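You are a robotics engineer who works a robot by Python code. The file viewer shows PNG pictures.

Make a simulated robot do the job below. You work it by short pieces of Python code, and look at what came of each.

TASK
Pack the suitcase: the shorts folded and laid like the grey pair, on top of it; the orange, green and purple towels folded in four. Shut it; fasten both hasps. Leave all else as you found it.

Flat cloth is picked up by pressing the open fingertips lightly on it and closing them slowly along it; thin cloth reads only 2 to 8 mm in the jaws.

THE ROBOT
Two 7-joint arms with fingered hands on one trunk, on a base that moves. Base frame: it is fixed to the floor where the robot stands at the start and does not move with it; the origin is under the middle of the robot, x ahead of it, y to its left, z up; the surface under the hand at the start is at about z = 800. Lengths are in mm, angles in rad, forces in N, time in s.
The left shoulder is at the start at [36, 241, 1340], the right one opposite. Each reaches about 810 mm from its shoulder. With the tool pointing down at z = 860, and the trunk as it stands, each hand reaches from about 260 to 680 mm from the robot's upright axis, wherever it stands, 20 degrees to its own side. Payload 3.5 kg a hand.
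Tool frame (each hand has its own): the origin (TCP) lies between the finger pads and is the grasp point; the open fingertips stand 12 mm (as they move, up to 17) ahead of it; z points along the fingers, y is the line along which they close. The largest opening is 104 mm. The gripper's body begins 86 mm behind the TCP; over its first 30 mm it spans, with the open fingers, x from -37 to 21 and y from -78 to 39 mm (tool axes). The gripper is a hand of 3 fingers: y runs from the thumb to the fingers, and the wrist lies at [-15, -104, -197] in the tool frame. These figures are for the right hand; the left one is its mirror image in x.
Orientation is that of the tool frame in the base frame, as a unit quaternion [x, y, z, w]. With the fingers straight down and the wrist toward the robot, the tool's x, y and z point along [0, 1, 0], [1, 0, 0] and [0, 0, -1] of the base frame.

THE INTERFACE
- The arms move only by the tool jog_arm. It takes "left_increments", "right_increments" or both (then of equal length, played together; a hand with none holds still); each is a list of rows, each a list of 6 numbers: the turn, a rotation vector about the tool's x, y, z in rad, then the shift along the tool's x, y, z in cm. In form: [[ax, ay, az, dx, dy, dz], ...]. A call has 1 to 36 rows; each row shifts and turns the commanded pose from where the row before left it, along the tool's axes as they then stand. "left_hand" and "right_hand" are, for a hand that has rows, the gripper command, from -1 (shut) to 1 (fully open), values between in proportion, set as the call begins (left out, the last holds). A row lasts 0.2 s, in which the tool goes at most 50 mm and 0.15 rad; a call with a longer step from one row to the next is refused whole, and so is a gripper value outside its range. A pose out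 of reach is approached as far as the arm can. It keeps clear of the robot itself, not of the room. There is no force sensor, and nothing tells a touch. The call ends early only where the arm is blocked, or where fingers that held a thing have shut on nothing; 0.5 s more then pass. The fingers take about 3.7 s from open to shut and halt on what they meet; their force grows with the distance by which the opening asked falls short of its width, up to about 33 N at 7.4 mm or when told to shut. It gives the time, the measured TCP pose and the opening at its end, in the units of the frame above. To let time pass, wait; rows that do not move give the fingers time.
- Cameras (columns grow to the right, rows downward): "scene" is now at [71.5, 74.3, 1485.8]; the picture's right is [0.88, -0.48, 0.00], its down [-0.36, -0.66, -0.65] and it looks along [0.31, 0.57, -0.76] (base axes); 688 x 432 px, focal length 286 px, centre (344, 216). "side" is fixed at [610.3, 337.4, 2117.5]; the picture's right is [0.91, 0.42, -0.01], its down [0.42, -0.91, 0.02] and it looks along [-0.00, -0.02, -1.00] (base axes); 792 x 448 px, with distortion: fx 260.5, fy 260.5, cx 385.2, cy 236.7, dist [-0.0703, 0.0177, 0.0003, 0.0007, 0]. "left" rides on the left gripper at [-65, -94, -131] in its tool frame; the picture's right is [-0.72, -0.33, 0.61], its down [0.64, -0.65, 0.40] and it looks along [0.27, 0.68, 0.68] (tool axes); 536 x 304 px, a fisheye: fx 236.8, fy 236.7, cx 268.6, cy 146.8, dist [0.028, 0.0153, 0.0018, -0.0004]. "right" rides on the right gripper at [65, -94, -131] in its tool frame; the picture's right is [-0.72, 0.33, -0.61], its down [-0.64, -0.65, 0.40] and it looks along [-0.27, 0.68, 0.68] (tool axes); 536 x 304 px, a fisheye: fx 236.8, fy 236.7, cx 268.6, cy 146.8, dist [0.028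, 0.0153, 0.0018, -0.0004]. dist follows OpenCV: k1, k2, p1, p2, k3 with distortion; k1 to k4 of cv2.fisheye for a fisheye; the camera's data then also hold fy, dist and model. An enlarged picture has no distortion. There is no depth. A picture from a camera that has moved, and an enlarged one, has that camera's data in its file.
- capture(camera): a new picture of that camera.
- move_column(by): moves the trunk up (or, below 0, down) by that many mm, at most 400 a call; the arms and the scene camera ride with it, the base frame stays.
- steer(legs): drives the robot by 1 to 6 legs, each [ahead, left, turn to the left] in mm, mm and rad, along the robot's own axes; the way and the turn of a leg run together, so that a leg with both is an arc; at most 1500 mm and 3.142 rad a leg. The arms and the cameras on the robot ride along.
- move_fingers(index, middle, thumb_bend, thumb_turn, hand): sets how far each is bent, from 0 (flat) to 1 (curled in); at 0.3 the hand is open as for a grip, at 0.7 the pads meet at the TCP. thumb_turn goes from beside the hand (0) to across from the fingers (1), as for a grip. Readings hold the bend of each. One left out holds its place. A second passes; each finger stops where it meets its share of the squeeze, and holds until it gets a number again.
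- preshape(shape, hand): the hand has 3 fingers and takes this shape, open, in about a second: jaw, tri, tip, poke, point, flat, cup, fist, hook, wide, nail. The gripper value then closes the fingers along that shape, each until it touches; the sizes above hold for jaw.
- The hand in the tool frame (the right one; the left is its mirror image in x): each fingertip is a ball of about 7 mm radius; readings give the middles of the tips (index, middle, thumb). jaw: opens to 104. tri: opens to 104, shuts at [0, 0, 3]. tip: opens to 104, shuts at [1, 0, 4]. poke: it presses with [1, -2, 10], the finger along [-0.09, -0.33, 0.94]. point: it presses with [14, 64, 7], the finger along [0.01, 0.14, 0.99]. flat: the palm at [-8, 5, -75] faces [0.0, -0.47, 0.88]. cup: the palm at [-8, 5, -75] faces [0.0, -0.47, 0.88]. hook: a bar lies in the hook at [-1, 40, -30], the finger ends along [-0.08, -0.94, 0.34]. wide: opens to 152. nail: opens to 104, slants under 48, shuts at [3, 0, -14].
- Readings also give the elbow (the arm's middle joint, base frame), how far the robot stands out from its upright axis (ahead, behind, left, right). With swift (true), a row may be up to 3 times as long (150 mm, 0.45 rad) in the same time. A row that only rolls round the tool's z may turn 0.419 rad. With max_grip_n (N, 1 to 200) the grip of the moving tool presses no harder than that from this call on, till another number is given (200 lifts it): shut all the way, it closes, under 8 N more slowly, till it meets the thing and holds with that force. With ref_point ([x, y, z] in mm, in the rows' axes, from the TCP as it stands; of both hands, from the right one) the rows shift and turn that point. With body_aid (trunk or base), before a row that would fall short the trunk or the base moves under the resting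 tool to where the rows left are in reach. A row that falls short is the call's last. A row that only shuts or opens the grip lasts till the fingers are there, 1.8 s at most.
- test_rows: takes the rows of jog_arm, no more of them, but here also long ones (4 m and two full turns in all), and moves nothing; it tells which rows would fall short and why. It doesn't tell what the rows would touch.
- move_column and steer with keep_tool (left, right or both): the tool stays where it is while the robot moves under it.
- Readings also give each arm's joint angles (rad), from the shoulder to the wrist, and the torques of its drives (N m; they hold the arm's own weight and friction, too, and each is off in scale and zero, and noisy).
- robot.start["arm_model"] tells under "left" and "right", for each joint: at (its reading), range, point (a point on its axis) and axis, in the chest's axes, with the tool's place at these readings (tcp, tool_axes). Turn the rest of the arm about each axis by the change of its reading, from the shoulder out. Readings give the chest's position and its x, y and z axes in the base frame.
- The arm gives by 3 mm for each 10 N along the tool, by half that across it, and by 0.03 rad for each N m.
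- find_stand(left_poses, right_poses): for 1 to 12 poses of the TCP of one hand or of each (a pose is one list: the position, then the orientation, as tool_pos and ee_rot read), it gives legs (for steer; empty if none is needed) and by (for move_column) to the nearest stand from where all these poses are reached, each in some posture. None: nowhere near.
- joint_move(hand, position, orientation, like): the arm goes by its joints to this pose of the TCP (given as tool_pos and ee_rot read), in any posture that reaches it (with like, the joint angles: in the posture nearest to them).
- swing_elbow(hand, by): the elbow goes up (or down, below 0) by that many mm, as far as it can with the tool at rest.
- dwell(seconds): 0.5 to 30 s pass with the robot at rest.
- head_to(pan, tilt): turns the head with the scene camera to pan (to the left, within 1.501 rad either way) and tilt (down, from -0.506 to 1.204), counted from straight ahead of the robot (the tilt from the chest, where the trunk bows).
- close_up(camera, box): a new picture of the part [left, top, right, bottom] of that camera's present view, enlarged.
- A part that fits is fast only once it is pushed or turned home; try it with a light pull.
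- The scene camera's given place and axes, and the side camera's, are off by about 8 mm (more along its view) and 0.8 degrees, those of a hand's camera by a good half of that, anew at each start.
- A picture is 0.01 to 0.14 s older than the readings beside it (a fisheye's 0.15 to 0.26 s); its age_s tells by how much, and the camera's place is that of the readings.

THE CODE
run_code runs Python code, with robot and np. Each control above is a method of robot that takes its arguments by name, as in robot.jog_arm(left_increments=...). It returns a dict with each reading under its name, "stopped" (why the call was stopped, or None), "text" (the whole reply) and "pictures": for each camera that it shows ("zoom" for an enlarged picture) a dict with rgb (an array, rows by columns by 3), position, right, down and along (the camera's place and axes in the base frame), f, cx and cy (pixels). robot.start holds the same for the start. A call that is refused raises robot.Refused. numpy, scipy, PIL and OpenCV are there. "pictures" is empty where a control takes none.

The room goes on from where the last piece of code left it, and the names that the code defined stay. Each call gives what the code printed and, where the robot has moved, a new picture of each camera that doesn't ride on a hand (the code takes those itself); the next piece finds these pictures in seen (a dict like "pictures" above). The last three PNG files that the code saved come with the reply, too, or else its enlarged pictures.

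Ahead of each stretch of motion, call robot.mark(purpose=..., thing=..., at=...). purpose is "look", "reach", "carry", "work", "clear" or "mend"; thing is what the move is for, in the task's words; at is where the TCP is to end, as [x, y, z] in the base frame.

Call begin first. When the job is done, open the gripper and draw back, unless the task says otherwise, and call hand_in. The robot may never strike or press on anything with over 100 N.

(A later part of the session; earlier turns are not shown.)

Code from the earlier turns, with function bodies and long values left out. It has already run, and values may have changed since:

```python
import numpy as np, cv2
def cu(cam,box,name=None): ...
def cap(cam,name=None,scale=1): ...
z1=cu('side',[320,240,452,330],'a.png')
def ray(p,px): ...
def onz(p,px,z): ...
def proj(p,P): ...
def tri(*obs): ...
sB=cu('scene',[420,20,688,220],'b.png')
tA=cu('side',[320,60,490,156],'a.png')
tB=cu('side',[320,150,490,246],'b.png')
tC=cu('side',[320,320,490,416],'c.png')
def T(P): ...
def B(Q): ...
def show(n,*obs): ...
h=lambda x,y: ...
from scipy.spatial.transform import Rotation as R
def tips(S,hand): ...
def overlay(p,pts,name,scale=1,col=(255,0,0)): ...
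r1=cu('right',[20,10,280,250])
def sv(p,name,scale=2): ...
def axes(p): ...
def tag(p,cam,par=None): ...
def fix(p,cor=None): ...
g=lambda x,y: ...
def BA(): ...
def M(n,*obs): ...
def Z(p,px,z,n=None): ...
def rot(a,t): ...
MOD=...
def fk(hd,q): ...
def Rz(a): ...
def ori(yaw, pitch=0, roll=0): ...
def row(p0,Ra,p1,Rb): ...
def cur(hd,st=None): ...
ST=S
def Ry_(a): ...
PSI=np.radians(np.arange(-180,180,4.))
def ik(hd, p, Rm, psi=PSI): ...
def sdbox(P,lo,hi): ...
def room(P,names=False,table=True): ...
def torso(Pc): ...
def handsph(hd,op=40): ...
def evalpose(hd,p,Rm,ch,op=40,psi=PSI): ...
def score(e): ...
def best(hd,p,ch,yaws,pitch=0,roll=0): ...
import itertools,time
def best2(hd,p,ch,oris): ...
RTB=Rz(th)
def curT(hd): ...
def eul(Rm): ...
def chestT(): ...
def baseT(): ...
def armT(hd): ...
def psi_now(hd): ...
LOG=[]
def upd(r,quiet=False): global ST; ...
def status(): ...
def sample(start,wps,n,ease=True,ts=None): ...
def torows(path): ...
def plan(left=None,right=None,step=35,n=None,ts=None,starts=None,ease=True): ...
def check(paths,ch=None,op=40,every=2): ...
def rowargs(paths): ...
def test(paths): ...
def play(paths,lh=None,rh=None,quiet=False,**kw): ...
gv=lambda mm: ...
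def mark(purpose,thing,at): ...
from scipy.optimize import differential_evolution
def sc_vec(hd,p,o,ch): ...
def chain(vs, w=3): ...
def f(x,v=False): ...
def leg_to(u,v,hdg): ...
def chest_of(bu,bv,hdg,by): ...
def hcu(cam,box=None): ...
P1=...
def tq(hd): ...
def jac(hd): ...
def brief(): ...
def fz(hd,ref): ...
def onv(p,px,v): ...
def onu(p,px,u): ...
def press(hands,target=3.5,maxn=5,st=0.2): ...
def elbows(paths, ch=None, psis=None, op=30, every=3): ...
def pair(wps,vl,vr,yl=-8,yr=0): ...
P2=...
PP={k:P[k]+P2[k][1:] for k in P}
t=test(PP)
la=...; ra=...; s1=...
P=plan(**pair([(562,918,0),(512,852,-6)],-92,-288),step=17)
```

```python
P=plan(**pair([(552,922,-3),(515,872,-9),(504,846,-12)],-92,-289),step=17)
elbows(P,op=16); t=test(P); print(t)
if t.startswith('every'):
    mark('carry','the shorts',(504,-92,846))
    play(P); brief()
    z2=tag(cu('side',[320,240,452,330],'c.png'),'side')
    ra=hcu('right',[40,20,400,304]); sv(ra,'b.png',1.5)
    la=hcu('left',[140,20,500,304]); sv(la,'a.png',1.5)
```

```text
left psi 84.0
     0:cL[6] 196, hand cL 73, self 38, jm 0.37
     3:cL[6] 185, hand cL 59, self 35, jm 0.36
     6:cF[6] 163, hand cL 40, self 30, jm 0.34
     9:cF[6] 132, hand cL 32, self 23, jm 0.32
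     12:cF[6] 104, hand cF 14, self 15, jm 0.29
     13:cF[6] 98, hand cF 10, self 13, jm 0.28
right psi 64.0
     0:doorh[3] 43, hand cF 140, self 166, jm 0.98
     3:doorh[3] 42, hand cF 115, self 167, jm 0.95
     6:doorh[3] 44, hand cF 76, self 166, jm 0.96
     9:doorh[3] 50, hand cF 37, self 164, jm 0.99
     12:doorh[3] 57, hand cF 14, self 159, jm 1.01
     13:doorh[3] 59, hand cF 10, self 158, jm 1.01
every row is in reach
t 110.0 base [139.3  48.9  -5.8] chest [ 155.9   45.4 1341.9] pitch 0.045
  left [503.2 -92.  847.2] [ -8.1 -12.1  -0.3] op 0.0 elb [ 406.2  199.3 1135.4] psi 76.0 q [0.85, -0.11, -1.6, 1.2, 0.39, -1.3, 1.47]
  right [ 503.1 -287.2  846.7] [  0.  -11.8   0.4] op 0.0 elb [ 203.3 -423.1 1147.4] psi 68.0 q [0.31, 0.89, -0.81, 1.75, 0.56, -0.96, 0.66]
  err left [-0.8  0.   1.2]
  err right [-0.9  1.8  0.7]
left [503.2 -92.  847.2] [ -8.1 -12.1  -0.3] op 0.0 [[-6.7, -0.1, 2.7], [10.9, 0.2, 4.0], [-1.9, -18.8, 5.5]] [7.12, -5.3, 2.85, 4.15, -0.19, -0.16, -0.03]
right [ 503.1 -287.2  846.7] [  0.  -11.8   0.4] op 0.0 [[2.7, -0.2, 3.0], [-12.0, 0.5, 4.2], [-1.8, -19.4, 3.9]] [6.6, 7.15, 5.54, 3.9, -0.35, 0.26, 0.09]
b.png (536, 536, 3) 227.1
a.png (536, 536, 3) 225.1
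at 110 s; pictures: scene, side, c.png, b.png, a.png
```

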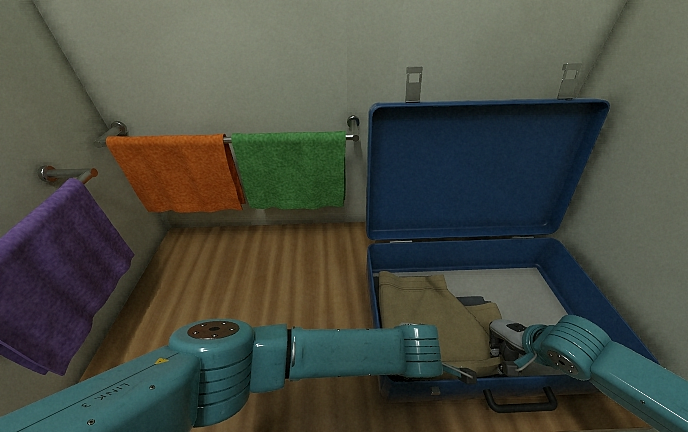

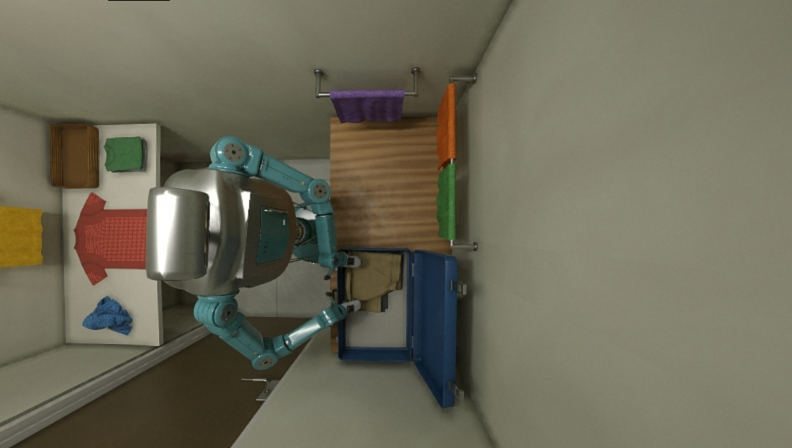

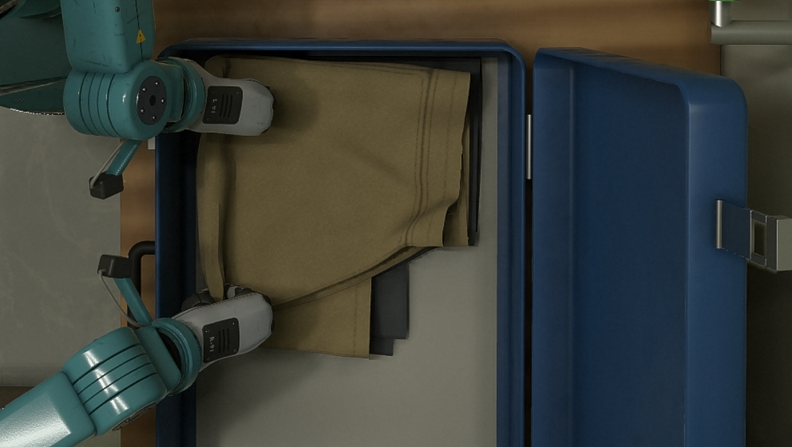

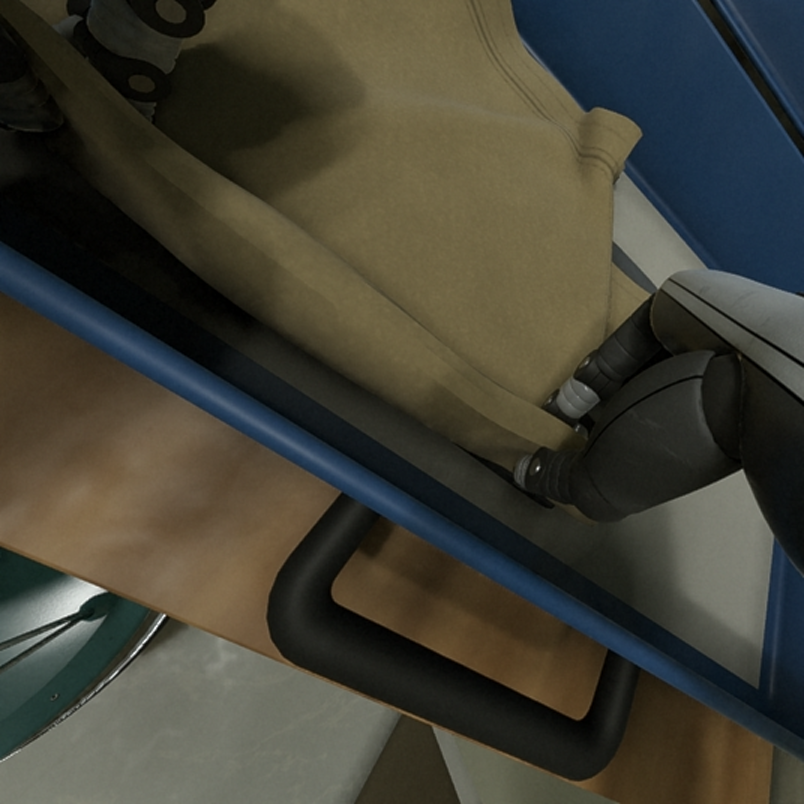

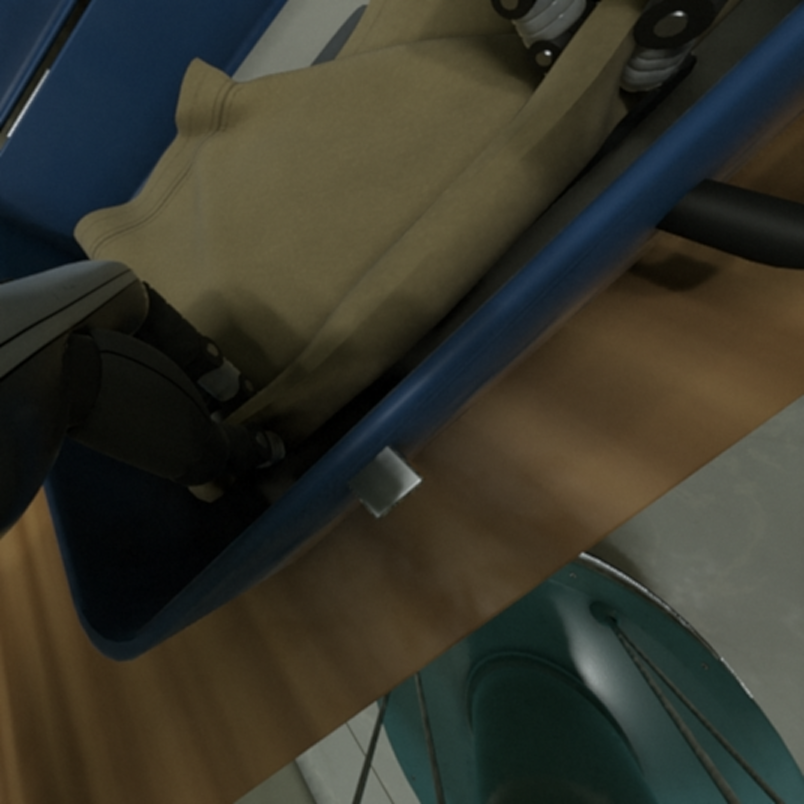

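```python
def simq(hd,q0,path,ch,W=None,k=0.0,qref=None):
    c,Rc=ch; q=np.array(q0,float); out=[]; rng=MOD[hd]['rng']; W=np.ones(7) if W is None else np.array(W,float)
    for i in range(len(path)):
        for sub in ((1,) if i==0 else (.5,1)):
            if i==0: pt,Rt=path[0]
            else:
                pt=path[i-1][0]+(path[i][0]-path[i-1][0])*sub; Rt=path[i-1][1]@R.from_rotvec(R.from_matrix(path[i-1][1].T@path[i][1]).as_rotvec()*sub).as_matrix()
            pt=Rc.T@(pt-c); Rt=Rc.T@Rt
            for it in range(5):
                p,Rm,Pj,A=fk(hd,q); J=np.vstack([np.cross(A,p-Pj).T/1000,A.T*0.3]); e=np.concatenate([(pt-p)/1000,R.from_matrix(Rt@Rm.T).as_rotvec()*0.3])
                w=W.copy()
                for _ in range(2):
                    Jw=J*w; Ji=w[:,None]*Jw.T@np.linalg.inv(Jw@Jw.T+1e-5*np.eye(6)); dq=Ji@e
                    if it==0 and k and i: dq=dq+(np.eye(7)-Ji@J)@(k*((qref if qref is not None else rng.mean(1))-q))
                    bad=((q+dq<rng[:,0]+.17)&(dq<0))|((q+dq>rng[:,1]-.17)&(dq>0)); bad[3]=False
                    if not bad.any(): break
                    w[bad]*=0.03
                q=q+dq
        out.append(q.copy())
    return np.array(out)
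def chest_s(s): return T(s['chest position']),RTB.T@np.array(s['chest axes']).T
np.set_printoptions(precision=2,suppress=True)
for pa,a,b in ((P1,LOG[2],LOG[3]),(PP,LOG[-3],LOG[-2]),(P,LOG[-2],LOG[-1])):
    for hd in MOD:
        print(hd,'true',np.array(b[hd+'_joint angles']))
        for k in (0,0.02): print('   k',k,simq(hd,a[hd+'_joint angles'],pa[hd],chest_s(a),k=k)[-1])
np.set_printoptions(precision=1,suppress=True)
Pr=plan(left=[((505,-92,849),(-8,-12)),((512,-92,885),(-8,-10)),((560,-60,985),(-5,0))],right=[((505,-289,849),(0,-12)),((512,-289,885),(0,-10)),((560,-260,985),(3,0))],n=13,ts=[0,.36,.6,1])
mark('clear','the shorts',(560,-60,985))
play(Pr,lh=gv(26),rh=gv(26))
z2=tag(cu('side',[320,240,452,330],'c.png'),'side')
ra=hcu('right',[40,20,400,304]); sv(ra,'b.png',1.5)
s1=tag(cu('scene',[340,230,560,410],'a.png'),'scene')
```

```text
left true [ 0.93  0.25 -0.94  1.65  0.24 -1.56  0.99]
   k 0 [-1.32  2.87  1.    1.65  0.88 -1.04  1.81]
   k 0.02 [ 0.89  0.23 -0.9   1.65  0.19 -1.57  0.95]
right true [ 1.45  0.63 -1.52  0.96  1.04 -0.82  0.72]
   k 0 [ 1.35  0.61 -1.28  0.94  0.91 -0.89  0.64]
   k 0.02 [ 1.21  0.56 -0.96  0.94  0.73 -0.99  0.53]
left true [ 1.12 -0.04 -1.61  1.4   0.33 -1.4   1.54]
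   k 0 [ 1.1  -0.04 -1.58  1.39  0.31 -1.41  1.51]
   k 0.02 [ 0.67 -0.15 -1.04  1.39 -0.17 -1.44  1.03]
right true [ 0.48  0.9  -0.71  1.86  0.5  -0.98  0.69]
   k 0 [ 0.47  0.9  -0.7   1.86  0.5  -0.97  0.69]
   k 0.02 [ 0.37  0.8  -0.52  1.86  0.48 -1.04  0.55]
left true [ 0.85 -0.11 -1.6   1.2   0.39 -1.3   1.47]
   k 0 [ 0.9  -0.12 -1.67  1.2   0.44 -1.28  1.51]
   k 0.02 [ 0.62 -0.15 -1.27  1.2   0.1  -1.36  1.22]
right true [ 0.31  0.89 -0.81  1.75  0.56 -0.96  0.66]
   k 0 [ 0.33  0.89 -0.82  1.74  0.56 -0.96  0.66]
   k 0.02 [ 0.26  0.85 -0.71  1.74  0.54 -0.99  0.6 ]
t 113.8 base [139.3  48.9  -5.8] chest [ 156.    45.4 1342. ] pitch 0.045
  left [560.3 -59.7 984. ] [-5.3 -0.2  0.3] op 26.2 elb [ 455.2  244.  1182.5] psi 80.0 q [1.06, 0.05, -1.52, 1.63, 0.38, -1.61, 1.52]
  right [ 561.4 -260.2  985.6] [ 2.5 -0.1 -0.2] op 22.6 elb [ 228.5 -438.8 1177. ] psi 64.0 q [0.48, 0.95, -0.73, 2.03, 0.58, -1.15, 0.72]
  err left [ 0.3  0.3 -1. ]
  err right [ 1.4 -0.2  0.6]
b.png (536, 536, 3) 227.1
at 114 s; pictures: scene, side, c.png, b.png, a.png
```

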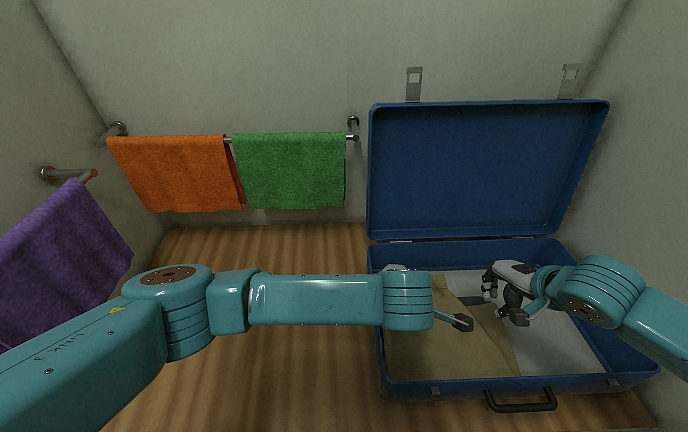

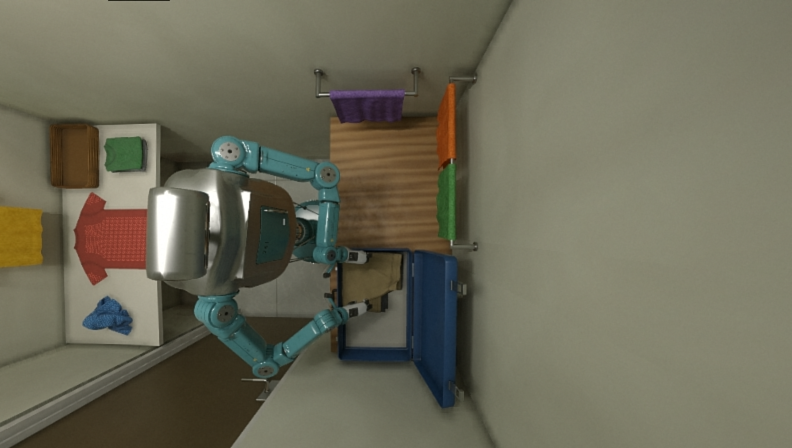

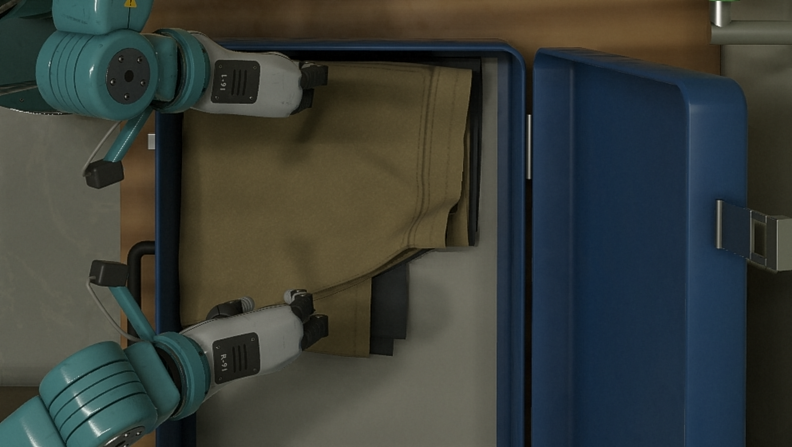

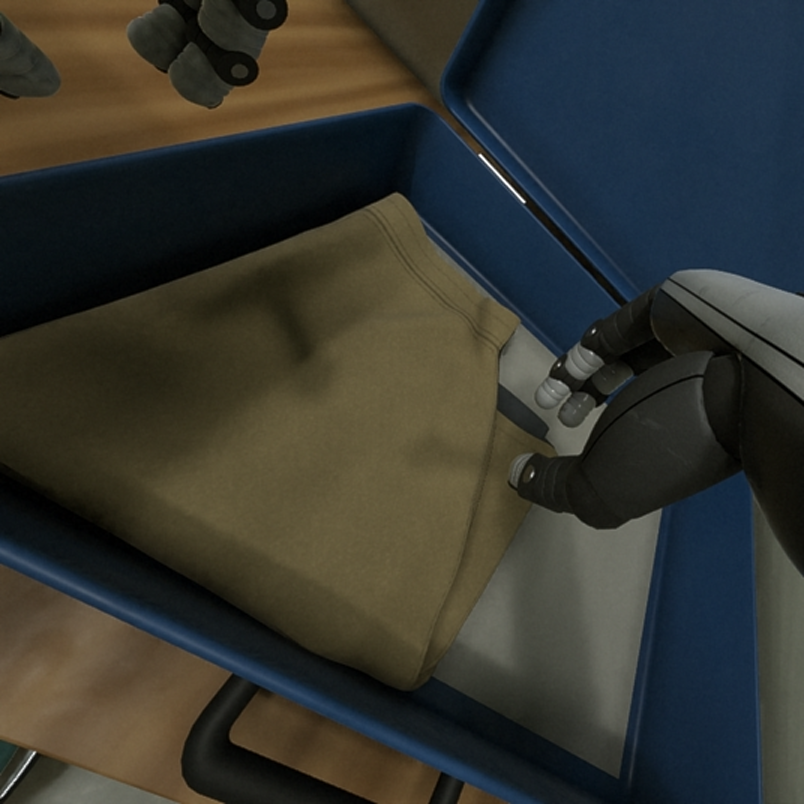

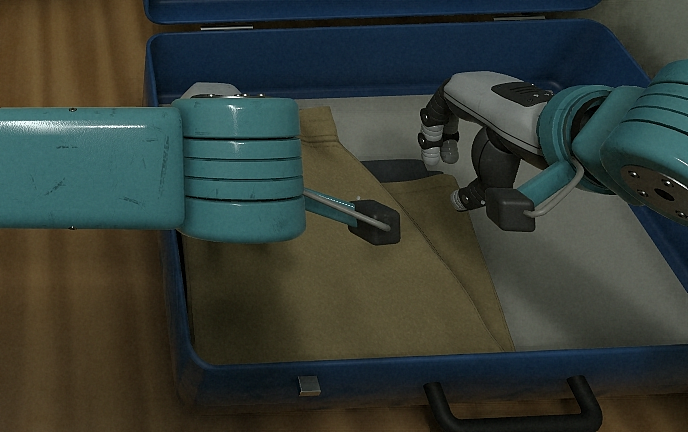

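```python
def bodypts(hd,q,ch,op=30):
    c,Rc=ch; p,Rm,Pj,A=fk(hd,q); sh,E,W=Pj[1],Pj[3],Pj[5]
    pts=np.array([sh+(E-sh)*t for t in (0,.3,.6,1)]+[E+(W-E)*t for t in (.33,.66,1)]); rad=np.array([68,55,55,58,46,44,46.])
    H,hr=handsph(hd,op); Hc=H@Rm.T+p
    return pts@Rc.T+c,rad,Hc@Rc.T+c,hr,min((torso(pts[2:])-rad[2:]).min(),(torso(Hc)-hr).min())
class Sim:
    def __init__(s,ign=()):
        s.q={hd:np.array(ST[hd+'_joint angles']) for hd in MOD}; s.b=baseT(); s.by=ST['chest position'][2]-1341; s.worst=999; s.v=True
    def ch(s,b=None):
        b=s.b if b is None else b; return chest_of(b[0],b[1],b[2],s.by)
    def pose(s,hd):
        c,Rc=s.ch(); p,Rm,_,_=fk(hd,s.q[hd]); return Rc@p+c,Rc@Rm
    def report(s,name,seq,op,ign=()):
        out=name+':'; pair=999
        for hd in MOD:
            w=(999,);wh=(999,);ws=999;wj=(9,0)
            for i,(qs,ch) in enumerate(seq):
                Pw,rad,Hw,hr,sf=bodypts(hd,qs[hd],ch,op); ws=min(ws,sf)
                for k,d in room(Pw,True).items():
                    d=d-rad
                    if d.min()<w[0]: w=(d.min(),k,int(d.argmin()),i)
                for k,d in room(Hw,True,False).items():
                    d=d-hr
                    if k not in ign and d.min()<wh[0]: wh=(d.min(),k,int(d.argmin()),i)
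                rng=MOD[hd]['rng']; m=np.minimum(qs[hd]-rng[:,0],rng[:,1]-qs[hd]); m[3]=min(m[3],qs[hd][3]-0.3)
                if m.min()<wj[0]: wj=(m.min(),int(m.argmin())+1)
            p,Rm=s.pose(hd); o=ik(hd,*fk(hd,s.q[hd])[:2]); ps=np.degrees(PSI[np.argmin(np.linalg.norm(o[1]-fk(hd,s.q[hd])[2][3],axis=1))]) if o else 999
            out+='\n   %-5s arm %d %s[%d]@%d | hand %d %s[%d]@%d | self %d | jm %.2f j%d | end %s %s psi %d'%(hd,*w,*wh,ws,*wj,p.round(),eul(Rm).round(),ps)
            s.worst=min(s.worst,w[0],wj[0]*200,ws+25)
        for qs,ch in seq:
            a=bodypts('left',qs['left'],ch,op); b=bodypts('right',qs['right'],ch,op)
            Pa=np.vstack([a[0],a[2]]);ra_=np.concatenate([a[1],a[3]]);Pb=np.vstack([b[0],b[2]]);rb=np.concatenate([b[1],b[3]])
            pair=min(pair,(np.linalg.norm(Pa[:,None]-Pb[None],axis=2)-ra_[:,None]-rb[None]).min())
        s.worst=min(s.worst,pair+15)
        if s.v: print(out+' | arms apart %d'%pair)
    def arms(s,name,left=None,right=None,op=30,ign=(),paths=None,**kw):
        P=paths or plan(left=left,right=right,starts={hd:s.pose(hd) for hd in MOD},**kw); n=len(next(iter(P.values()))); ch=s.ch()
        Q={hd:(simq(hd,s.q[hd],P[hd],ch) if hd in P else np.tile(s.q[hd],(n,1))) for hd in MOD}
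        s.q={hd:Q[hd][-1] for hd in MOD}
        for hd in P:
            e=np.linalg.norm(s.pose(hd)[0]-P[hd][-1][0])
            if e>3:
                s.worst=min(s.worst,-e)
                if s.v: print('   !!',hd,'short',e)
        s.report(name,[({hd:Q[hd][i] for hd in MOD},ch) for i in range(n)],op,ign); return P
    def base(s,name,b,op=30,ign=()):
        b=np.array(b,float); t=np.radians(b[2]-s.b[2]); d=(Rz(-np.radians(s.b[2]))@[b[0]-s.b[0],b[1]-s.b[1],0])[:2]
        V=lambda t: np.array([[np.sin(t),-(1-np.cos(t))],[1-np.cos(t),np.sin(t)]])/t if abs(t)>1e-6 else np.eye(2)
        w=np.linalg.solve(V(t),d); seq=[]
        for f_ in np.linspace(0,1,15):
            x=Rz(np.radians(s.b[2]))[:2,:2]@V(t*f_)@w*f_+s.b[:2]; seq.append((s.q,s.ch([x[0],x[1],s.b[2]+np.degrees(t)*f_])))
        s.b=b; s.report(name,seq,op,ign)
    def rel(s,b,p,o):
        # pose to take now so that after the base has gone to b the hand is at p,o
        dR=Rz(np.radians(s.b[2]-b[2])); return (dR@(np.array(p,float)-[b[0],b[1],0])+[s.b[0],s.b[1],0], dR@ori(*o))
    def swing(s,hd,psi):
        p,Rm,Pj,_=fk(hd,s.q[hd]); o=ik(hd,p,Rm,np.radians([psi])); s.q=dict(s.q); s.q[hd]=o[0][0,0]; print('swing',hd,'dz',(s.ch()[1]@(o[1][0]-Pj[3]))[2])
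RAIL=('otowel','gtowel','brail','ptowel','prail')
s=Sim(); D=(238,215,12)
s.arms('pre',[s.rel(D,(850,545,1275),(12,28))],[s.rel(D,(850,325,1275),(12,28))])
s.base('toD',D)
s.arms('grip',[((911,562,1174),(12,25))],[((911,335,1174),(12,25))],ign=RAIL[:3])
s.arms('lift',[((890,558,1260),(12,32)),((800,540,1370),(12,45))],[((890,331,1260),(12,32)),((800,313,1370),(12,45))],ign=RAIL[:3])
so=tag(cu('scene',[95,110,265,225],'a.png'),'scene'); sg=tag(cu('scene',[215,110,375,225],'b.png'),'scene')
```

```text
pre:
   left  arm 113 ptowel[3]@13 | hand 68 cL[5]@0 | self 49 | jm 0.39 j6 | end [ 823.  176. 1275.] [-6. 28. -0.] psi 76
   right arm 36 doorh[3]@0 | hand 69 lid3[5]@17 | self 69 | jm 0.43 j6 | end [ 756.  -34. 1275.] [-6. 28. -0.] psi 59 | arms apart 35
toD:
   left  arm -92 wallL[3]@14 | hand 59 wallL[0]@14 | self 140 | jm 0.87 j6 | end [ 850.  545. 1275.] [12. 28. -0.] psi 76
   right arm 187 lid3[3]@14 | hand 62 lid3[5]@1 | self 69 | jm 0.47 j6 | end [ 850.  325. 1275.] [12. 28. -0.] psi 59 | arms apart 48
grip:
   left  arm -92 wallL[3]@0 | hand 14 bpost2[5]@5 | self 119 | jm 0.85 j4 | end [ 911.  562. 1174.] [12. 25.  0.] psi 76
   right arm 153 gtowel[6]@5 | hand 57 wallB[5]@5 | self 59 | jm 0.45 j2 | end [ 911.  335. 1174.] [12. 25.  0.] psi 56 | arms apart 48
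lift:
   left  arm -122 wallL[3]@9 | hand 14 bpost2[5]@0 | self 119 | jm 0.60 j4 | end [ 800.  540. 1370.] [12. 45.  0.] psi 76
   right arm 153 gtowel[6]@0 | hand 57 wallB[5]@0 | self 59 | jm 0.35 j6 | end [ 800.  313. 1370.] [12. 45. -0.] psi 64 | arms apart 55
at 114 s; pictures: a.png, b.png
```

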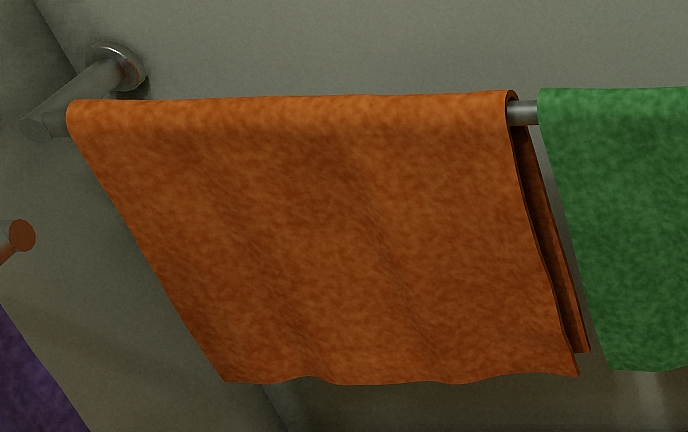

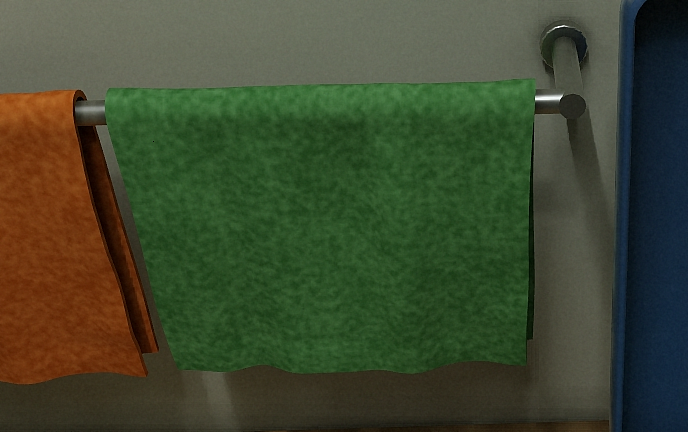

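```python
res=[]
for bu,bv,hd,pt,yw in itertools.product((215,240),(90,130,170,210),(5,15,25),(15,25,35),(15,25)):
    ch=chest_of(bu,bv,hd,0); w=999
    for h_,ps,v in (('left',76,562),('right',58,335)):
        for p,o in (((911,v,1174),(yw,pt)),((880,v-8,1370),(yw,pt+18))):
            e=evalpose(h_,np.array(p,float),ori(*o),ch,30,psi=np.radians([ps]))
            w=min(w,-99 if e is None else min(e['room'][0],e['jm'][0]*200,e['selfc'][0]+20))
    res.append((round(w),bu,bv,hd,pt,yw))
res.sort(reverse=True); print(res[:14])
M('rail mid',(so,(523,112)),(tB,(612,55)),(sB,(181,81)))
M('rail R cap',(sg,(573,105)),(sB,(466,155)),(r1,h(686,318)))
M('rail L cap',(so,(36,125)),(tA,(598,92)))
print(onu(so,(579,376),899),onu(so,(590,351),922),onu(sg,(526,365),899),onu(sg,(533,339),922))
```

```text
[(39, 215, 90, 15, 35, 25), (33, 240, 130, 25, 35, 25), (30, 240, 90, 15, 25, 25), (21, 240, 90, 15, 35, 25), (21, 215, 130, 15, 25, 25), (17, 240, 130, 15, 15, 25), (14, 240, 90, 15, 25, 15), (13, 240, 130, 25, 35, 15), (13, 215, 90, 15, 35, 15), (11, 215, 130, 15, 35, 25), (10, 240, 170, 25, 25, 25), (7, 240, 170, 25, 35, 25), (6, 240, 90, 15, 35, 15), (3, 215, 130, 15, 25, 15)]
rail mid [ 912.2  303.3 1170.4] [1.3, 0.2, 1.1]
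rail R cap [ 909.9   -6.2 1167.8] [0.6, 0.5, 0.5]
rail L cap [ 907.2  606.6 1174.5] [0.8, 0.8]
[899.  318.1 958.9] [922.  313.3 964.5] [899.   27.3 957.6] [922.   20.9 964.6]
at 114 s; pictures: none, as the robot has not moved
```

```python
def cycle(s,D,E,F,vl,vr,vc,uf,yl=20,yr=12,y2=70,pre=True):
    s.arms('pre',[s.rel(D,(865,vl-15,1265),(yl,28))],[s.rel(D,(865,vr-10,1265),(yr,28))])
    s.base('toD',D)
    s.arms('grip',[((910,vl,1175),(yl,25))],[((910,vr,1175),(yr,25))],ign=RAIL[:3])
    s.arms('lift',[((895,vl-3,1260),(yl,32)),((850,vl-25,1375),(yl,43))],[((895,vr-3,1260),(yr,32)),((850,vr-25,1375),(yr,43))],ign=RAIL[:3])
    if E is not None: s.base('toE',E)
    d=(vl-vr)/2
    s.arms('down',[((uf+235,vc+d,1030),(yl-8,25))],[((uf+235,vc-d,1030),(yr,25))])
    s.arms('lay',[((uf+175,vc+d,990),(yl-8,25)),((uf+22,vc+d,824),(yl-8,22))],[((uf+175,vc-d,990),(yr,25)),((uf+22,vc-d,824),(yr,22))])
    s.arms('pinch2',[((uf+25,vc+d-20,870),(25,10)),((uf+27,vc,850),(y2,0)),((uf+27,vc,814),(y2,0))],[((uf+80,vc-d+20,880),(30,10)),((uf+198,vc,850),(y2,0)),((uf+198,vc,814),(y2,0))],op=60)
    s.arms('up',[((uf+27,vc,950),(y2,5)),s.rel(F,(735,-315,1070),(y2-90,15))],[((uf+198,vc,950),(y2,5)),s.rel(F,(735,-486,1070),(y2-90,15))])
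    s.base('toF',F)
    s.arms('in',[((770,-325,950),(y2-90,15)),((665,-325,830),(y2-90,15))],[((770,-496,950),(y2-90,15)),((665,-496,830),(y2-90,15))],ign=('lid1','lid2'))
    s.arms('out',[((650,-320,900),(y2-90,15)),((640,-290,1000),(y2-85,15))],[((650,-490,900),(y2-90,15)),((640,-470,1000),(y2-85,15))])
s=Sim(); cycle(s,(238,90,15),(170,20,28),(225,-80,-25),562,335,170,570)
```

```text
pre:
   left  arm 102 ptowel[3]@13 | hand 60 gtowel[5]@15 | self 49 | jm 0.40 j6 | end [ 888.  253. 1265.] [-1. 28.  0.] psi 72
   right arm 36 doorh[3]@0 | hand 48 lid3[5]@17 | self 25 | jm 0.17 j2 | end [ 809.   46. 1265.] [-9. 28.  0.] psi 59 | arms apart 30
toD:
   left  arm 24 wallL[3]@14 | hand 62 wallL[4]@14 | self 139 | jm 0.94 j4 | end [ 865.  547. 1265.] [20. 28.  0.] psi 72
   right arm 206 lid3[3]@14 | hand 67 lid3[5]@0 | self 25 | jm 0.17 j2 | end [ 865.  325. 1265.] [12. 28.  0.] psi 59 | arms apart 39
grip:
   left  arm 24 wallL[3]@0 | hand 13 bpost2[5]@4 | self 113 | jm 0.47 j4 | end [ 910.  562. 1175.] [20. 25.  0.] psi 72
   right arm 155 gtowel[6]@4 | hand 59 wallB[5]@4 | self 6 | jm 0.06 j2 | end [ 910.  334. 1175.] [12. 25.  0.] psi 100 | arms apart 39
lift:
   left  arm 8 wallL[3]@8 | hand 13 bpost2[5]@0 | self 113 | jm 0.47 j4 | end [ 850.  537. 1375.] [20. 43.  0.] psi 68
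   right arm 155 gtowel[6]@0 | hand 59 wallB[5]@0 | self 6 | jm 0.06 j2 | end [ 850.  310. 1375.] [12. 43. -0.] psi 108 | arms apart 42
toE:
   left  arm 8 wallL[3]@0 | hand 19 wallL[5]@14 | self 147 | jm 1.04 j6 | end [ 666.  593. 1375.] [33. 43.  0.] psi 68
   right arm 221 lid3[3]@0 | hand 126 wallB[5]@0 | self 48 | jm 0.38 j2 | end [ 717.  372. 1375.] [25. 43. -0.] psi 108 | arms apart 42
down:
   left  arm 53 wallL[3]@0 | hand 19 wallL[5]@0 | self 30 | jm 0.27 j2 | end [ 805.  283. 1030.] [12. 25. -0.] psi 80
   right arm 143 lid2[6]@18 | hand 61 gtowel[5]@18 | self 48 | jm 0.38 j2 | end [ 805.   57. 1030.] [12. 25. -0.] psi 100 | arms apart 42
lay:
   left  arm 120 table[6]@11 | hand 62 gtowel[5]@0 | self 30 | jm 0.27 j2 | end [592. 284. 824.] [12. 22. -0.] psi 72
   right arm 21 cL[6]@11 | hand 13 cL[0]@11 | self 42 | jm 0.44 j6 | end [592.  57. 824.] [12. 22.  0.] psi 100 | arms apart 55
   !! left short 5.34001663297331
   !! right short 71.31741349982067
pinch2:
   left  arm 104 cL[6]@13 | hand 74 cL[9]@13 | self -62 | jm -0.17 j2 | end [593. 172. 817.] [70. -0. -1.] psi 999
   right arm 21 cL[6]@0 | hand 13 cL[0]@0 | self 12 | jm -0.64 j4 | end [701. 152. 797.] [71. -1.  4.] psi -112 | arms apart -25
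up:
   left  arm 104 cL[6]@0 | hand 74 cL[9]@0 | self -62 | jm -0.17 j2 | end [ 665.  286. 1070.] [33. 15.  0.] psi 100
   right arm 68 cL[6]@0 | hand 62 gtowel[4]@12 | self 11 | jm -1.40 j4 | end [ 801.  183. 1070.] [33. 15.  0.] psi -164 | arms apart -21
toF:
   left  arm 119 prail[3]@0 | hand 10 lid2[5]@9 | self 81 | jm 0.59 j2 | end [ 735. -315. 1070.] [-20.  15.   0.] psi 100
   right arm 83 wallR[6]@14 | hand -50 lid2[4]@8 | self 23 | jm -1.40 j4 | end [ 735. -486. 1070.] [-20.  15.   0.] psi -164 | arms apart 18
in:
   left  arm 64 cF[6]@10 | hand 1 cB[5]@6 | self 16 | jm 0.30 j2 | end [ 665. -325.  830.] [-20.  15.  -0.] psi 96
   right arm 57 cF[6]@10 | hand 2 cB[5]@6 | self -22 | jm -1.40 j4 | end [ 665. -496.  830.] [-20.  15.   0.] psi -132 | arms apart 18
out:
   left  arm 64 cF[6]@0 | hand 48 cF[9]@0 | self 16 | jm 0.30 j2 | end [ 640. -290. 1000.] [-15.  15.   0.] psi 92
   right arm 57 cF[6]@0 | hand 30 cR[3]@0 | self 7 | jm -1.73 j4 | end [ 640. -470. 1000.] [-15.  15.   0.] psi -160 | arms apart 14
at 114 s; pictures: none, as the robot has not moved
```

```python
PSW={'left':np.radians([62,85]),'right':np.radians([62,90])}
def stat(hd,p,o,ch,op=30,hand=False):
    e=evalpose(hd,np.array(p,float),ori(*o),ch,op,psi=PSW[hd])
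    if e is None: return -100-0.01*np.linalg.norm(np.array(p)-ch[0])
    m=np.minimum(np.minimum(e['jm']*160,e['selfc']+15),e['room']).min()
    return min(m,e['hand']+10) if hand else m
def dirs(a): a=np.radians(a); return np.array([np.cos(a),np.sin(a),0]),np.array([-np.sin(a),np.cos(a),0])
def table_poses(uc,vc,al,sk=(16,12),sk2=15,pt=15,sgn=1):
    a,b=dirs(al); c=np.array([uc,vc,0.]); Zv=np.array([0,0,1.]); L=[]
    for hd,sg,k in (('left',1,sk[0]),('right',-1,sk[1])):
        L.append((hd,c+a*125+b*sg*113+Zv*1030,(al+k,20)))
        L.append((hd,c-a*90+b*sg*113+Zv*824,(al+k,pt)))
        L.append((hd,c-a*sg*sgn*85+Zv*814,(al+sgn*(90-sk2),0)))
    return L
def fE(x,by,v=False,sgn=1):
    bu,bv,hd,uc,vc,al=x; ch=chest_of(bu,bv,hd,by); m=[stat(h_,p,o,ch,50,True) for h_,p,o in table_poses(uc,vc,al,sgn=sgn)]
    if v: print(np.array(x),np.array(m))
    return -min(m)
def fD(x,by,vl,vr,v=False):
    bu,bv,hd,pt,yl,yr=x; ch=chest_of(bu,bv,hd,by); m=[]
    for h_,vv,y in (('left',vl,yl),('right',vr,yr)):
        m+=[stat(h_,(910,vv,1175),(y,pt),ch),stat(h_,(868,vv-10,1370),(y,pt+18),ch),stat(h_,(890,vv-10,1260),(y,pt+5),ch)]
    if v: print(np.array(x),np.array(m))
    return -min(m)
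def fF(x,by,v=False):
    bu,bv,hd=x; ch=chest_of(bu,bv,hd,by); m=[]
    for h_,vv in (('left',-325),('right',-496)):
        m+=[stat(h_,(765,vv,960),(-15,15),ch),stat(h_,(665,vv,830),(-15,12),ch),stat(h_,(735,vv+10,1070),(-15,15),ch)]
    if v: print(np.array(x),np.array(m))
    return -min(m)
de=lambda f,b,*a: differential_evolution(f,b,args=a,maxiter=25,popsize=8,seed=2,polish=False).x
for by in (0,-70,-130):
    print('by',by)
    fE(de(fE,[(100,243),(-50,250),(-10,40),(560,760),(130,400),(-55,0)],by),by,True)
    fD(de(fD,[(150,243),(50,260),(0,35),(15,32),(5,25),(0,20)],by,562,335),by,562,335,True)
    fF(de(fF,[(120,243),(-250,100),(-50,0)],by),by,True)
```

```text
by 0
[163.8  -6.4  37.4 596.3 280.6  -7.9] [ 51.  104.6  37.9  38.9  37.3  50.9]
[239.7  73.2  20.6  31.9  24.1  17.9] [44.1 44.8 68.  48.2 56.8 58.8]
[240.9 -43.4 -36.9] [75.8 33.6 43.9 33.6 58.5 33.5]
by -70
[165.6  38.4  19.7 681.6 207.8 -10.3] [43.1 81.7 41.4 68.1 39.4 45.2]
[234.   65.   21.3  29.3  23.8  19.6] [48.  59.6 46.4 50.  48.3 54.5]
[209.7  -8.9 -35.5] [73.1 39.9 40.  41.3 40.3 55.3]
by -130
[100.1 128.9  10.  682.  168.7 -18.4] [30.1 32.1 26.2 51.4 36.6 60.6]
[235.2  51.5  23.8  30.8  22.6  19.2] [38.1 48.9 33.8 53.3 41.1 52. ]
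[196.5  28.6 -35.1] [61.  37.6 37.7 38.1 37.5 70.7]
at 114 s; pictures: none, as the robot has not moved
```

```python
def cycle(s,D,E,F,vl,vr,uc,vc,al,yl=22,yr=17,pt=29,upto=99):
    s.arms('pre',[s.rel(D,(868,vl-15,1255),(yl,pt+2))],[s.rel(D,(868,vr-12,1255),(yr,pt+2))])
    s.base('toD',D)
    s.arms('grip',[((910,vl,1175),(yl,pt))],[((910,vr,1175),(yr,pt))],ign=RAIL[:3])
    s.arms('lift',[((895,vl-5,1250),(yl,pt+6)),((872,vl-40,1375),(yl,pt+18))],[((895,vr-5,1250),(yr,pt+6)),((872,vr-40,1375),(yr,pt+18))],ign=RAIL[:3])
    if E is not None: s.base('toE',E)
    a,b=dirs(al); c=np.array([uc,vc,0.]); Zv=np.array([0,0,1.]); d=(vl-vr)/2
    s.arms('down',[(c+a*125+b*d+Zv*1030,(al+yl-4,22))],[(c+a*125-b*d+Zv*1030,(al+yr-4,22))])
    s.arms('lay',[(c+a*65+b*d+Zv*990,(al+yl-4,20)),(c-a*90+b*d+Zv*824,(al+yl-4,18))],[(c+a*65-b*d+Zv*990,(al+yr-4,20)),(c-a*90-b*d+Zv*824,(al+yr-4,18))])
    y2=al+75
    s.arms('pinch2',[(c-a*100+b*(d-15)+Zv*865,(al+28,10)),(c-a*85+Zv*850,(y2,0)),(c-a*85+Zv*814,(y2,0))],[(c-a*40-b*(d-5)+Zv*870,(al+25,10)),(c+a*85+Zv*850,(y2,0)),(c+a*85+Zv*814,(y2,0))],op=60)
    s.arms('up',[(c-a*85+Zv*950,(y2,5)),s.rel(F,(690,-315,1070),(-15,15))],[(c+a*85+Zv*950,(y2,5)),s.rel(F,(690,-485,1070),(-15,15))])
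    s.base('toF',F)
    s.arms('in',[((760,-325,960),(-15,15)),((665,-325,830),(-15,15))],[((760,-495,960),(-15,15)),((665,-495,830),(-15,15))],ign=('lid1','lid2'))
    s.arms('out',[((650,-320,900),(-15,15)),((640,-290,1000),(-15,15))],[((650,-490,900),(-15,15)),((640,-470,1000),(-15,15))])
s=Sim(); s.by=-65; D=(234,65,21); E=(166,25,19); F=(210,-20,-35)
cycle(s,D,E,F,562,335,682,208,-10)
```

```text
pre:
   left  arm 103 ptowel[3]@14 | hand -2 cL[5]@1 | self 49 | jm 0.40 j6 | end [ 923.  193. 1255.] [-5. 31. -0.] psi 68
   right arm 34 doorh[3]@0 | hand 10 lid3[5]@20 | self 46 | jm 0.31 j2 | end [ 821.   -7. 1255.] [-10.  31.   0.] psi 64 | arms apart 32
toD:
   left  arm 48 prail[3]@14 | hand 46 wallB[5]@2 | self 117 | jm 0.75 j4 | end [ 868.  547. 1255.] [22. 31. -0.] psi 68
   right arm 160 lid2[3]@14 | hand 15 lid3[5]@0 | self 46 | jm 0.31 j2 | end [ 868.  323. 1255.] [17. 31.  0.] psi 64 | arms apart 52
grip:
   left  arm 42 ptowel[3]@2 | hand 14 bpost2[5]@4 | self 92 | jm 0.30 j4 | end [ 910.  562. 1175.] [22. 29.  0.] psi 68
   right arm 149 gtowel[6]@4 | hand 60 wallB[5]@4 | self 38 | jm 0.26 j2 | end [ 910.  335. 1175.] [17. 29.  0.] psi 59 | arms apart 52
lift:
   left  arm 45 ptowel[3]@2 | hand 14 bpost2[5]@0 | self 92 | jm 0.30 j4 | end [ 872.  522. 1375.] [22. 47.  0.] psi 72
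   right arm 144 lid3[3]@8 | hand 60 wallB[5]@0 | self 38 | jm 0.26 j2 | end [ 872.  295. 1375.] [17. 47.  0.] psi 68 | arms apart 54
toE:
   left  arm 67 wallL[3]@0 | hand 91 wallL[5]@0 | self 115 | jm 0.85 j2 | end [ 820.  459. 1375.] [20. 47.  0.] psi 72
   right arm 144 lid3[3]@0 | hand 105 wallB[5]@0 | self 58 | jm 0.40 j2 | end [ 812.  233. 1375.] [15. 47.  0.] psi 68 | arms apart 54
down:
   left  arm 54 prail[3]@8 | hand 42 otowel[5]@13 | self 83 | jm 0.61 j2 | end [ 825.  298. 1030.] [ 8. 22.  0.] psi 80
   right arm 140 cF[3]@14 | hand 74 gtowel[5]@8 | self 58 | jm 0.40 j2 | end [ 785.   75. 1030.] [ 3. 22.  0.] psi 56 | arms apart 49
lay:
   left  arm 57 prail[3]@4 | hand 42 otowel[5]@0 | self 83 | jm 0.61 j2 | end [613. 335. 824.] [ 8. 18.  0.] psi 80
   right arm 28 cF[3]@11 | hand 80 gtowel[5]@0 | self 40 | jm 0.35 j6 | end [574. 112. 824.] [ 3. 18.  0.] psi 56 | arms apart 49
   !! right short 7.861319388216422
pinch2:
   left  arm 92 wallL[3]@2 | hand 119 cL[9]@12 | self 36 | jm 0.17 j6 | end [598. 223. 814.] [65. -0. -0.] psi 64
   right arm 28 cF[3]@0 | hand 85 cL[0]@1 | self 21 | jm -0.28 j4 | end [758. 192. 812.] [65. -0.  0.] psi -119 | arms apart -20
up:
   left  arm 118 prail[3]@4 | hand 119 cL[9]@0 | self 36 | jm 0.18 j6 | end [ 687.  240. 1070.] [39. 15. -0.] psi 116
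   right arm 94 lid1[6]@1 | hand 39 gtowel[4]@11 | self 21 | jm -1.32 j4 | end [ 824.  140. 1070.] [39. 15. -0.] psi -180 | arms apart 1
toF:
   left  arm 138 ptowel[3]@0 | hand 32 lid2[5]@7 | self 76 | jm 0.43 j6 | end [ 690. -315. 1070.] [-15.  15.  -0.] psi 116
   right arm 71 wallR[6]@14 | hand -50 lid2[4]@6 | self 40 | jm -1.32 j4 | end [ 690. -485. 1070.] [-15.  15.  -0.] psi -180 | arms apart 7
in:
   left  arm 60 cF[6]@10 | hand 13 cB[5]@6 | self 39 | jm 0.32 j2 | end [ 665. -325.  830.] [-15.  15.  -0.] psi 116
   right arm 31 doorh[3]@10 | hand 14 cB[5]@6 | self 26 | jm -1.32 j4 | end [ 665. -495.  830.] [-15.  15.  -0.] psi 108 | arms apart 7
out:
   left  arm 60 cF[6]@0 | hand 50 cF[9]@0 | self 39 | jm 0.32 j6 | end [ 640. -290. 1000.] [-15.  15.   0.] psi 116
   right arm 0 wallR[3]@7 | hand 30 cR[3]@0 | self 101 | jm -1.54 j4 | end [ 640. -470. 1000.] [-15.  15.  -0.] psi 112 | arms apart 7
at 114 s; pictures: none, as the robot has not moved
```

```python
s=Sim(); D=(240,75,21); vl,vr=562,335
P=s.arms('pre',[((640,20,1130),(-5,14)),s.rel(D,(872,vl-12,1250),(22,32))],[((620,-185,1130),(-3,14)),s.rel(D,(872,vr-10,1250),(17,32))],step=42)
s.base('toD',D)
s.arms('grip',[((910,vl,1175),(22,30))],[((910,vr,1175),(17,30))],ign=RAIL[:3],op=60)
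s.arms('lift',[((895,vl-5,1250),(22,36)),((872,vl-40,1375),(22,48))],[((895,vr-5,1250),(17,36)),((872,vr-40,1375),(17,48))],ign=RAIL[:3])
t=test(P); print(t,s.worst)
if t.startswith('every') and s.worst>10:
    mark('reach','the orange towel',(872,vl-12,1250))
    play(P,lh=gv(56),rh=gv(56))
    upd(robot.steer(legs=[leg_to(*D)]))
    z2=tag(cu('side',[320,240,452,330],'c.png'),'side')
    ra=hcu('right',[100,40,400,300]); sv(ra,'b.png',1.5)
    la=hcu('left',[140,40,440,300]); sv(la,'a.png',1.5)
```

```text
pre:
   left  arm 124 ptowel[3]@11 | hand 53 wallB[5]@16 | self 49 | jm 0.29 j6 | end [ 918.  187. 1250.] [-5. 32. -0.] psi 72
   right arm 36 doorh[3]@0 | hand 11 lid3[5]@16 | self 49 | jm 0.33 j4 | end [ 816.  -13. 1250.] [-10.  32.   0.] psi 59 | arms apart 35
toD:
   left  arm 60 wallL[3]@14 | hand 49 wallB[5]@3 | self 117 | jm 0.74 j4 | end [ 872.  550. 1250.] [22. 32. -0.] psi 72
   right arm 169 lid3[3]@14 | hand 11 lid3[5]@0 | self 49 | jm 0.35 j2 | end [ 872.  325. 1250.] [17. 32.  0.] psi 59 | arms apart 53
grip:
   left  arm 60 wallL[3]@0 | hand 16 bpost2[5]@4 | self 84 | jm 0.18 j4 | end [ 910.  562. 1175.] [22. 30.  0.] psi 72
   right arm 149 gtowel[6]@4 | hand 49 wallB[5]@4 | self 38 | jm 0.29 j2 | end [ 910.  335. 1175.] [17. 30.  0.] psi 59 | arms apart 53
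lift:
   left  arm 54 wallL[3]@8 | hand 14 bpost2[5]@0 | self 84 | jm 0.18 j4 | end [ 872.  522. 1375.] [22. 48.  0.] psi 72
   right arm 149 gtowel[6]@0 | hand 60 wallB[5]@0 | self 38 | jm 0.29 j2 | end [ 872.  295. 1375.] [17. 48.  0.] psi 64 | arms apart 54
every row is in reach 36.54120850428468
t 117.5 base [139.3  48.9  -5.8] chest [ 155.9   45.2 1341.2] pitch 0.045
  left [ 917.1  187.3 1252. ] [-4.6 32.1 -0.1] op 53.6 elb [ 490.9  362.4 1314.1] psi 72.0 q [1.49, 0.46, -1.21, 1.06, 0.53, -0.8, 0.83]
  right [ 815.4  -14.5 1250.4] [-9.7 32.   0.2] op 54.6 elb [ 445.6 -192.5 1266.6] psi 64.0 q [1.32, -0.03, -0.99, 1.2, 0.0, -1.32, 1.01]
  err left [-0.5 -0.2  2. ]
  err right [-0.7 -1.2  0.4]
t 119.6 base [238.9  70.6  21.4] chest [ 255.7   80.  1341.2] pitch 0.045
  left [ 869.3  551.9 1251.1] [22.4 32.1 -0.1] op 53.6 elb [ 410.2  514.9 1313.4] psi 72.0 q [1.48, 0.46, -1.21, 1.06, 0.53, -0.8, 0.84]
  right [ 870.4  325.7 1250.3] [17.3 32.1  0.2] op 54.6 elb [ 621.6   -0.6 1266.1] psi 64.0 q [1.31, -0.03, -0.99, 1.2, 0.0, -1.31, 1.01]
b.png (536, 536, 3) 315.2
a.png (536, 536, 3) 314.2
at 120 s; pictures: scene, side, c.png, b.png, a.png
```

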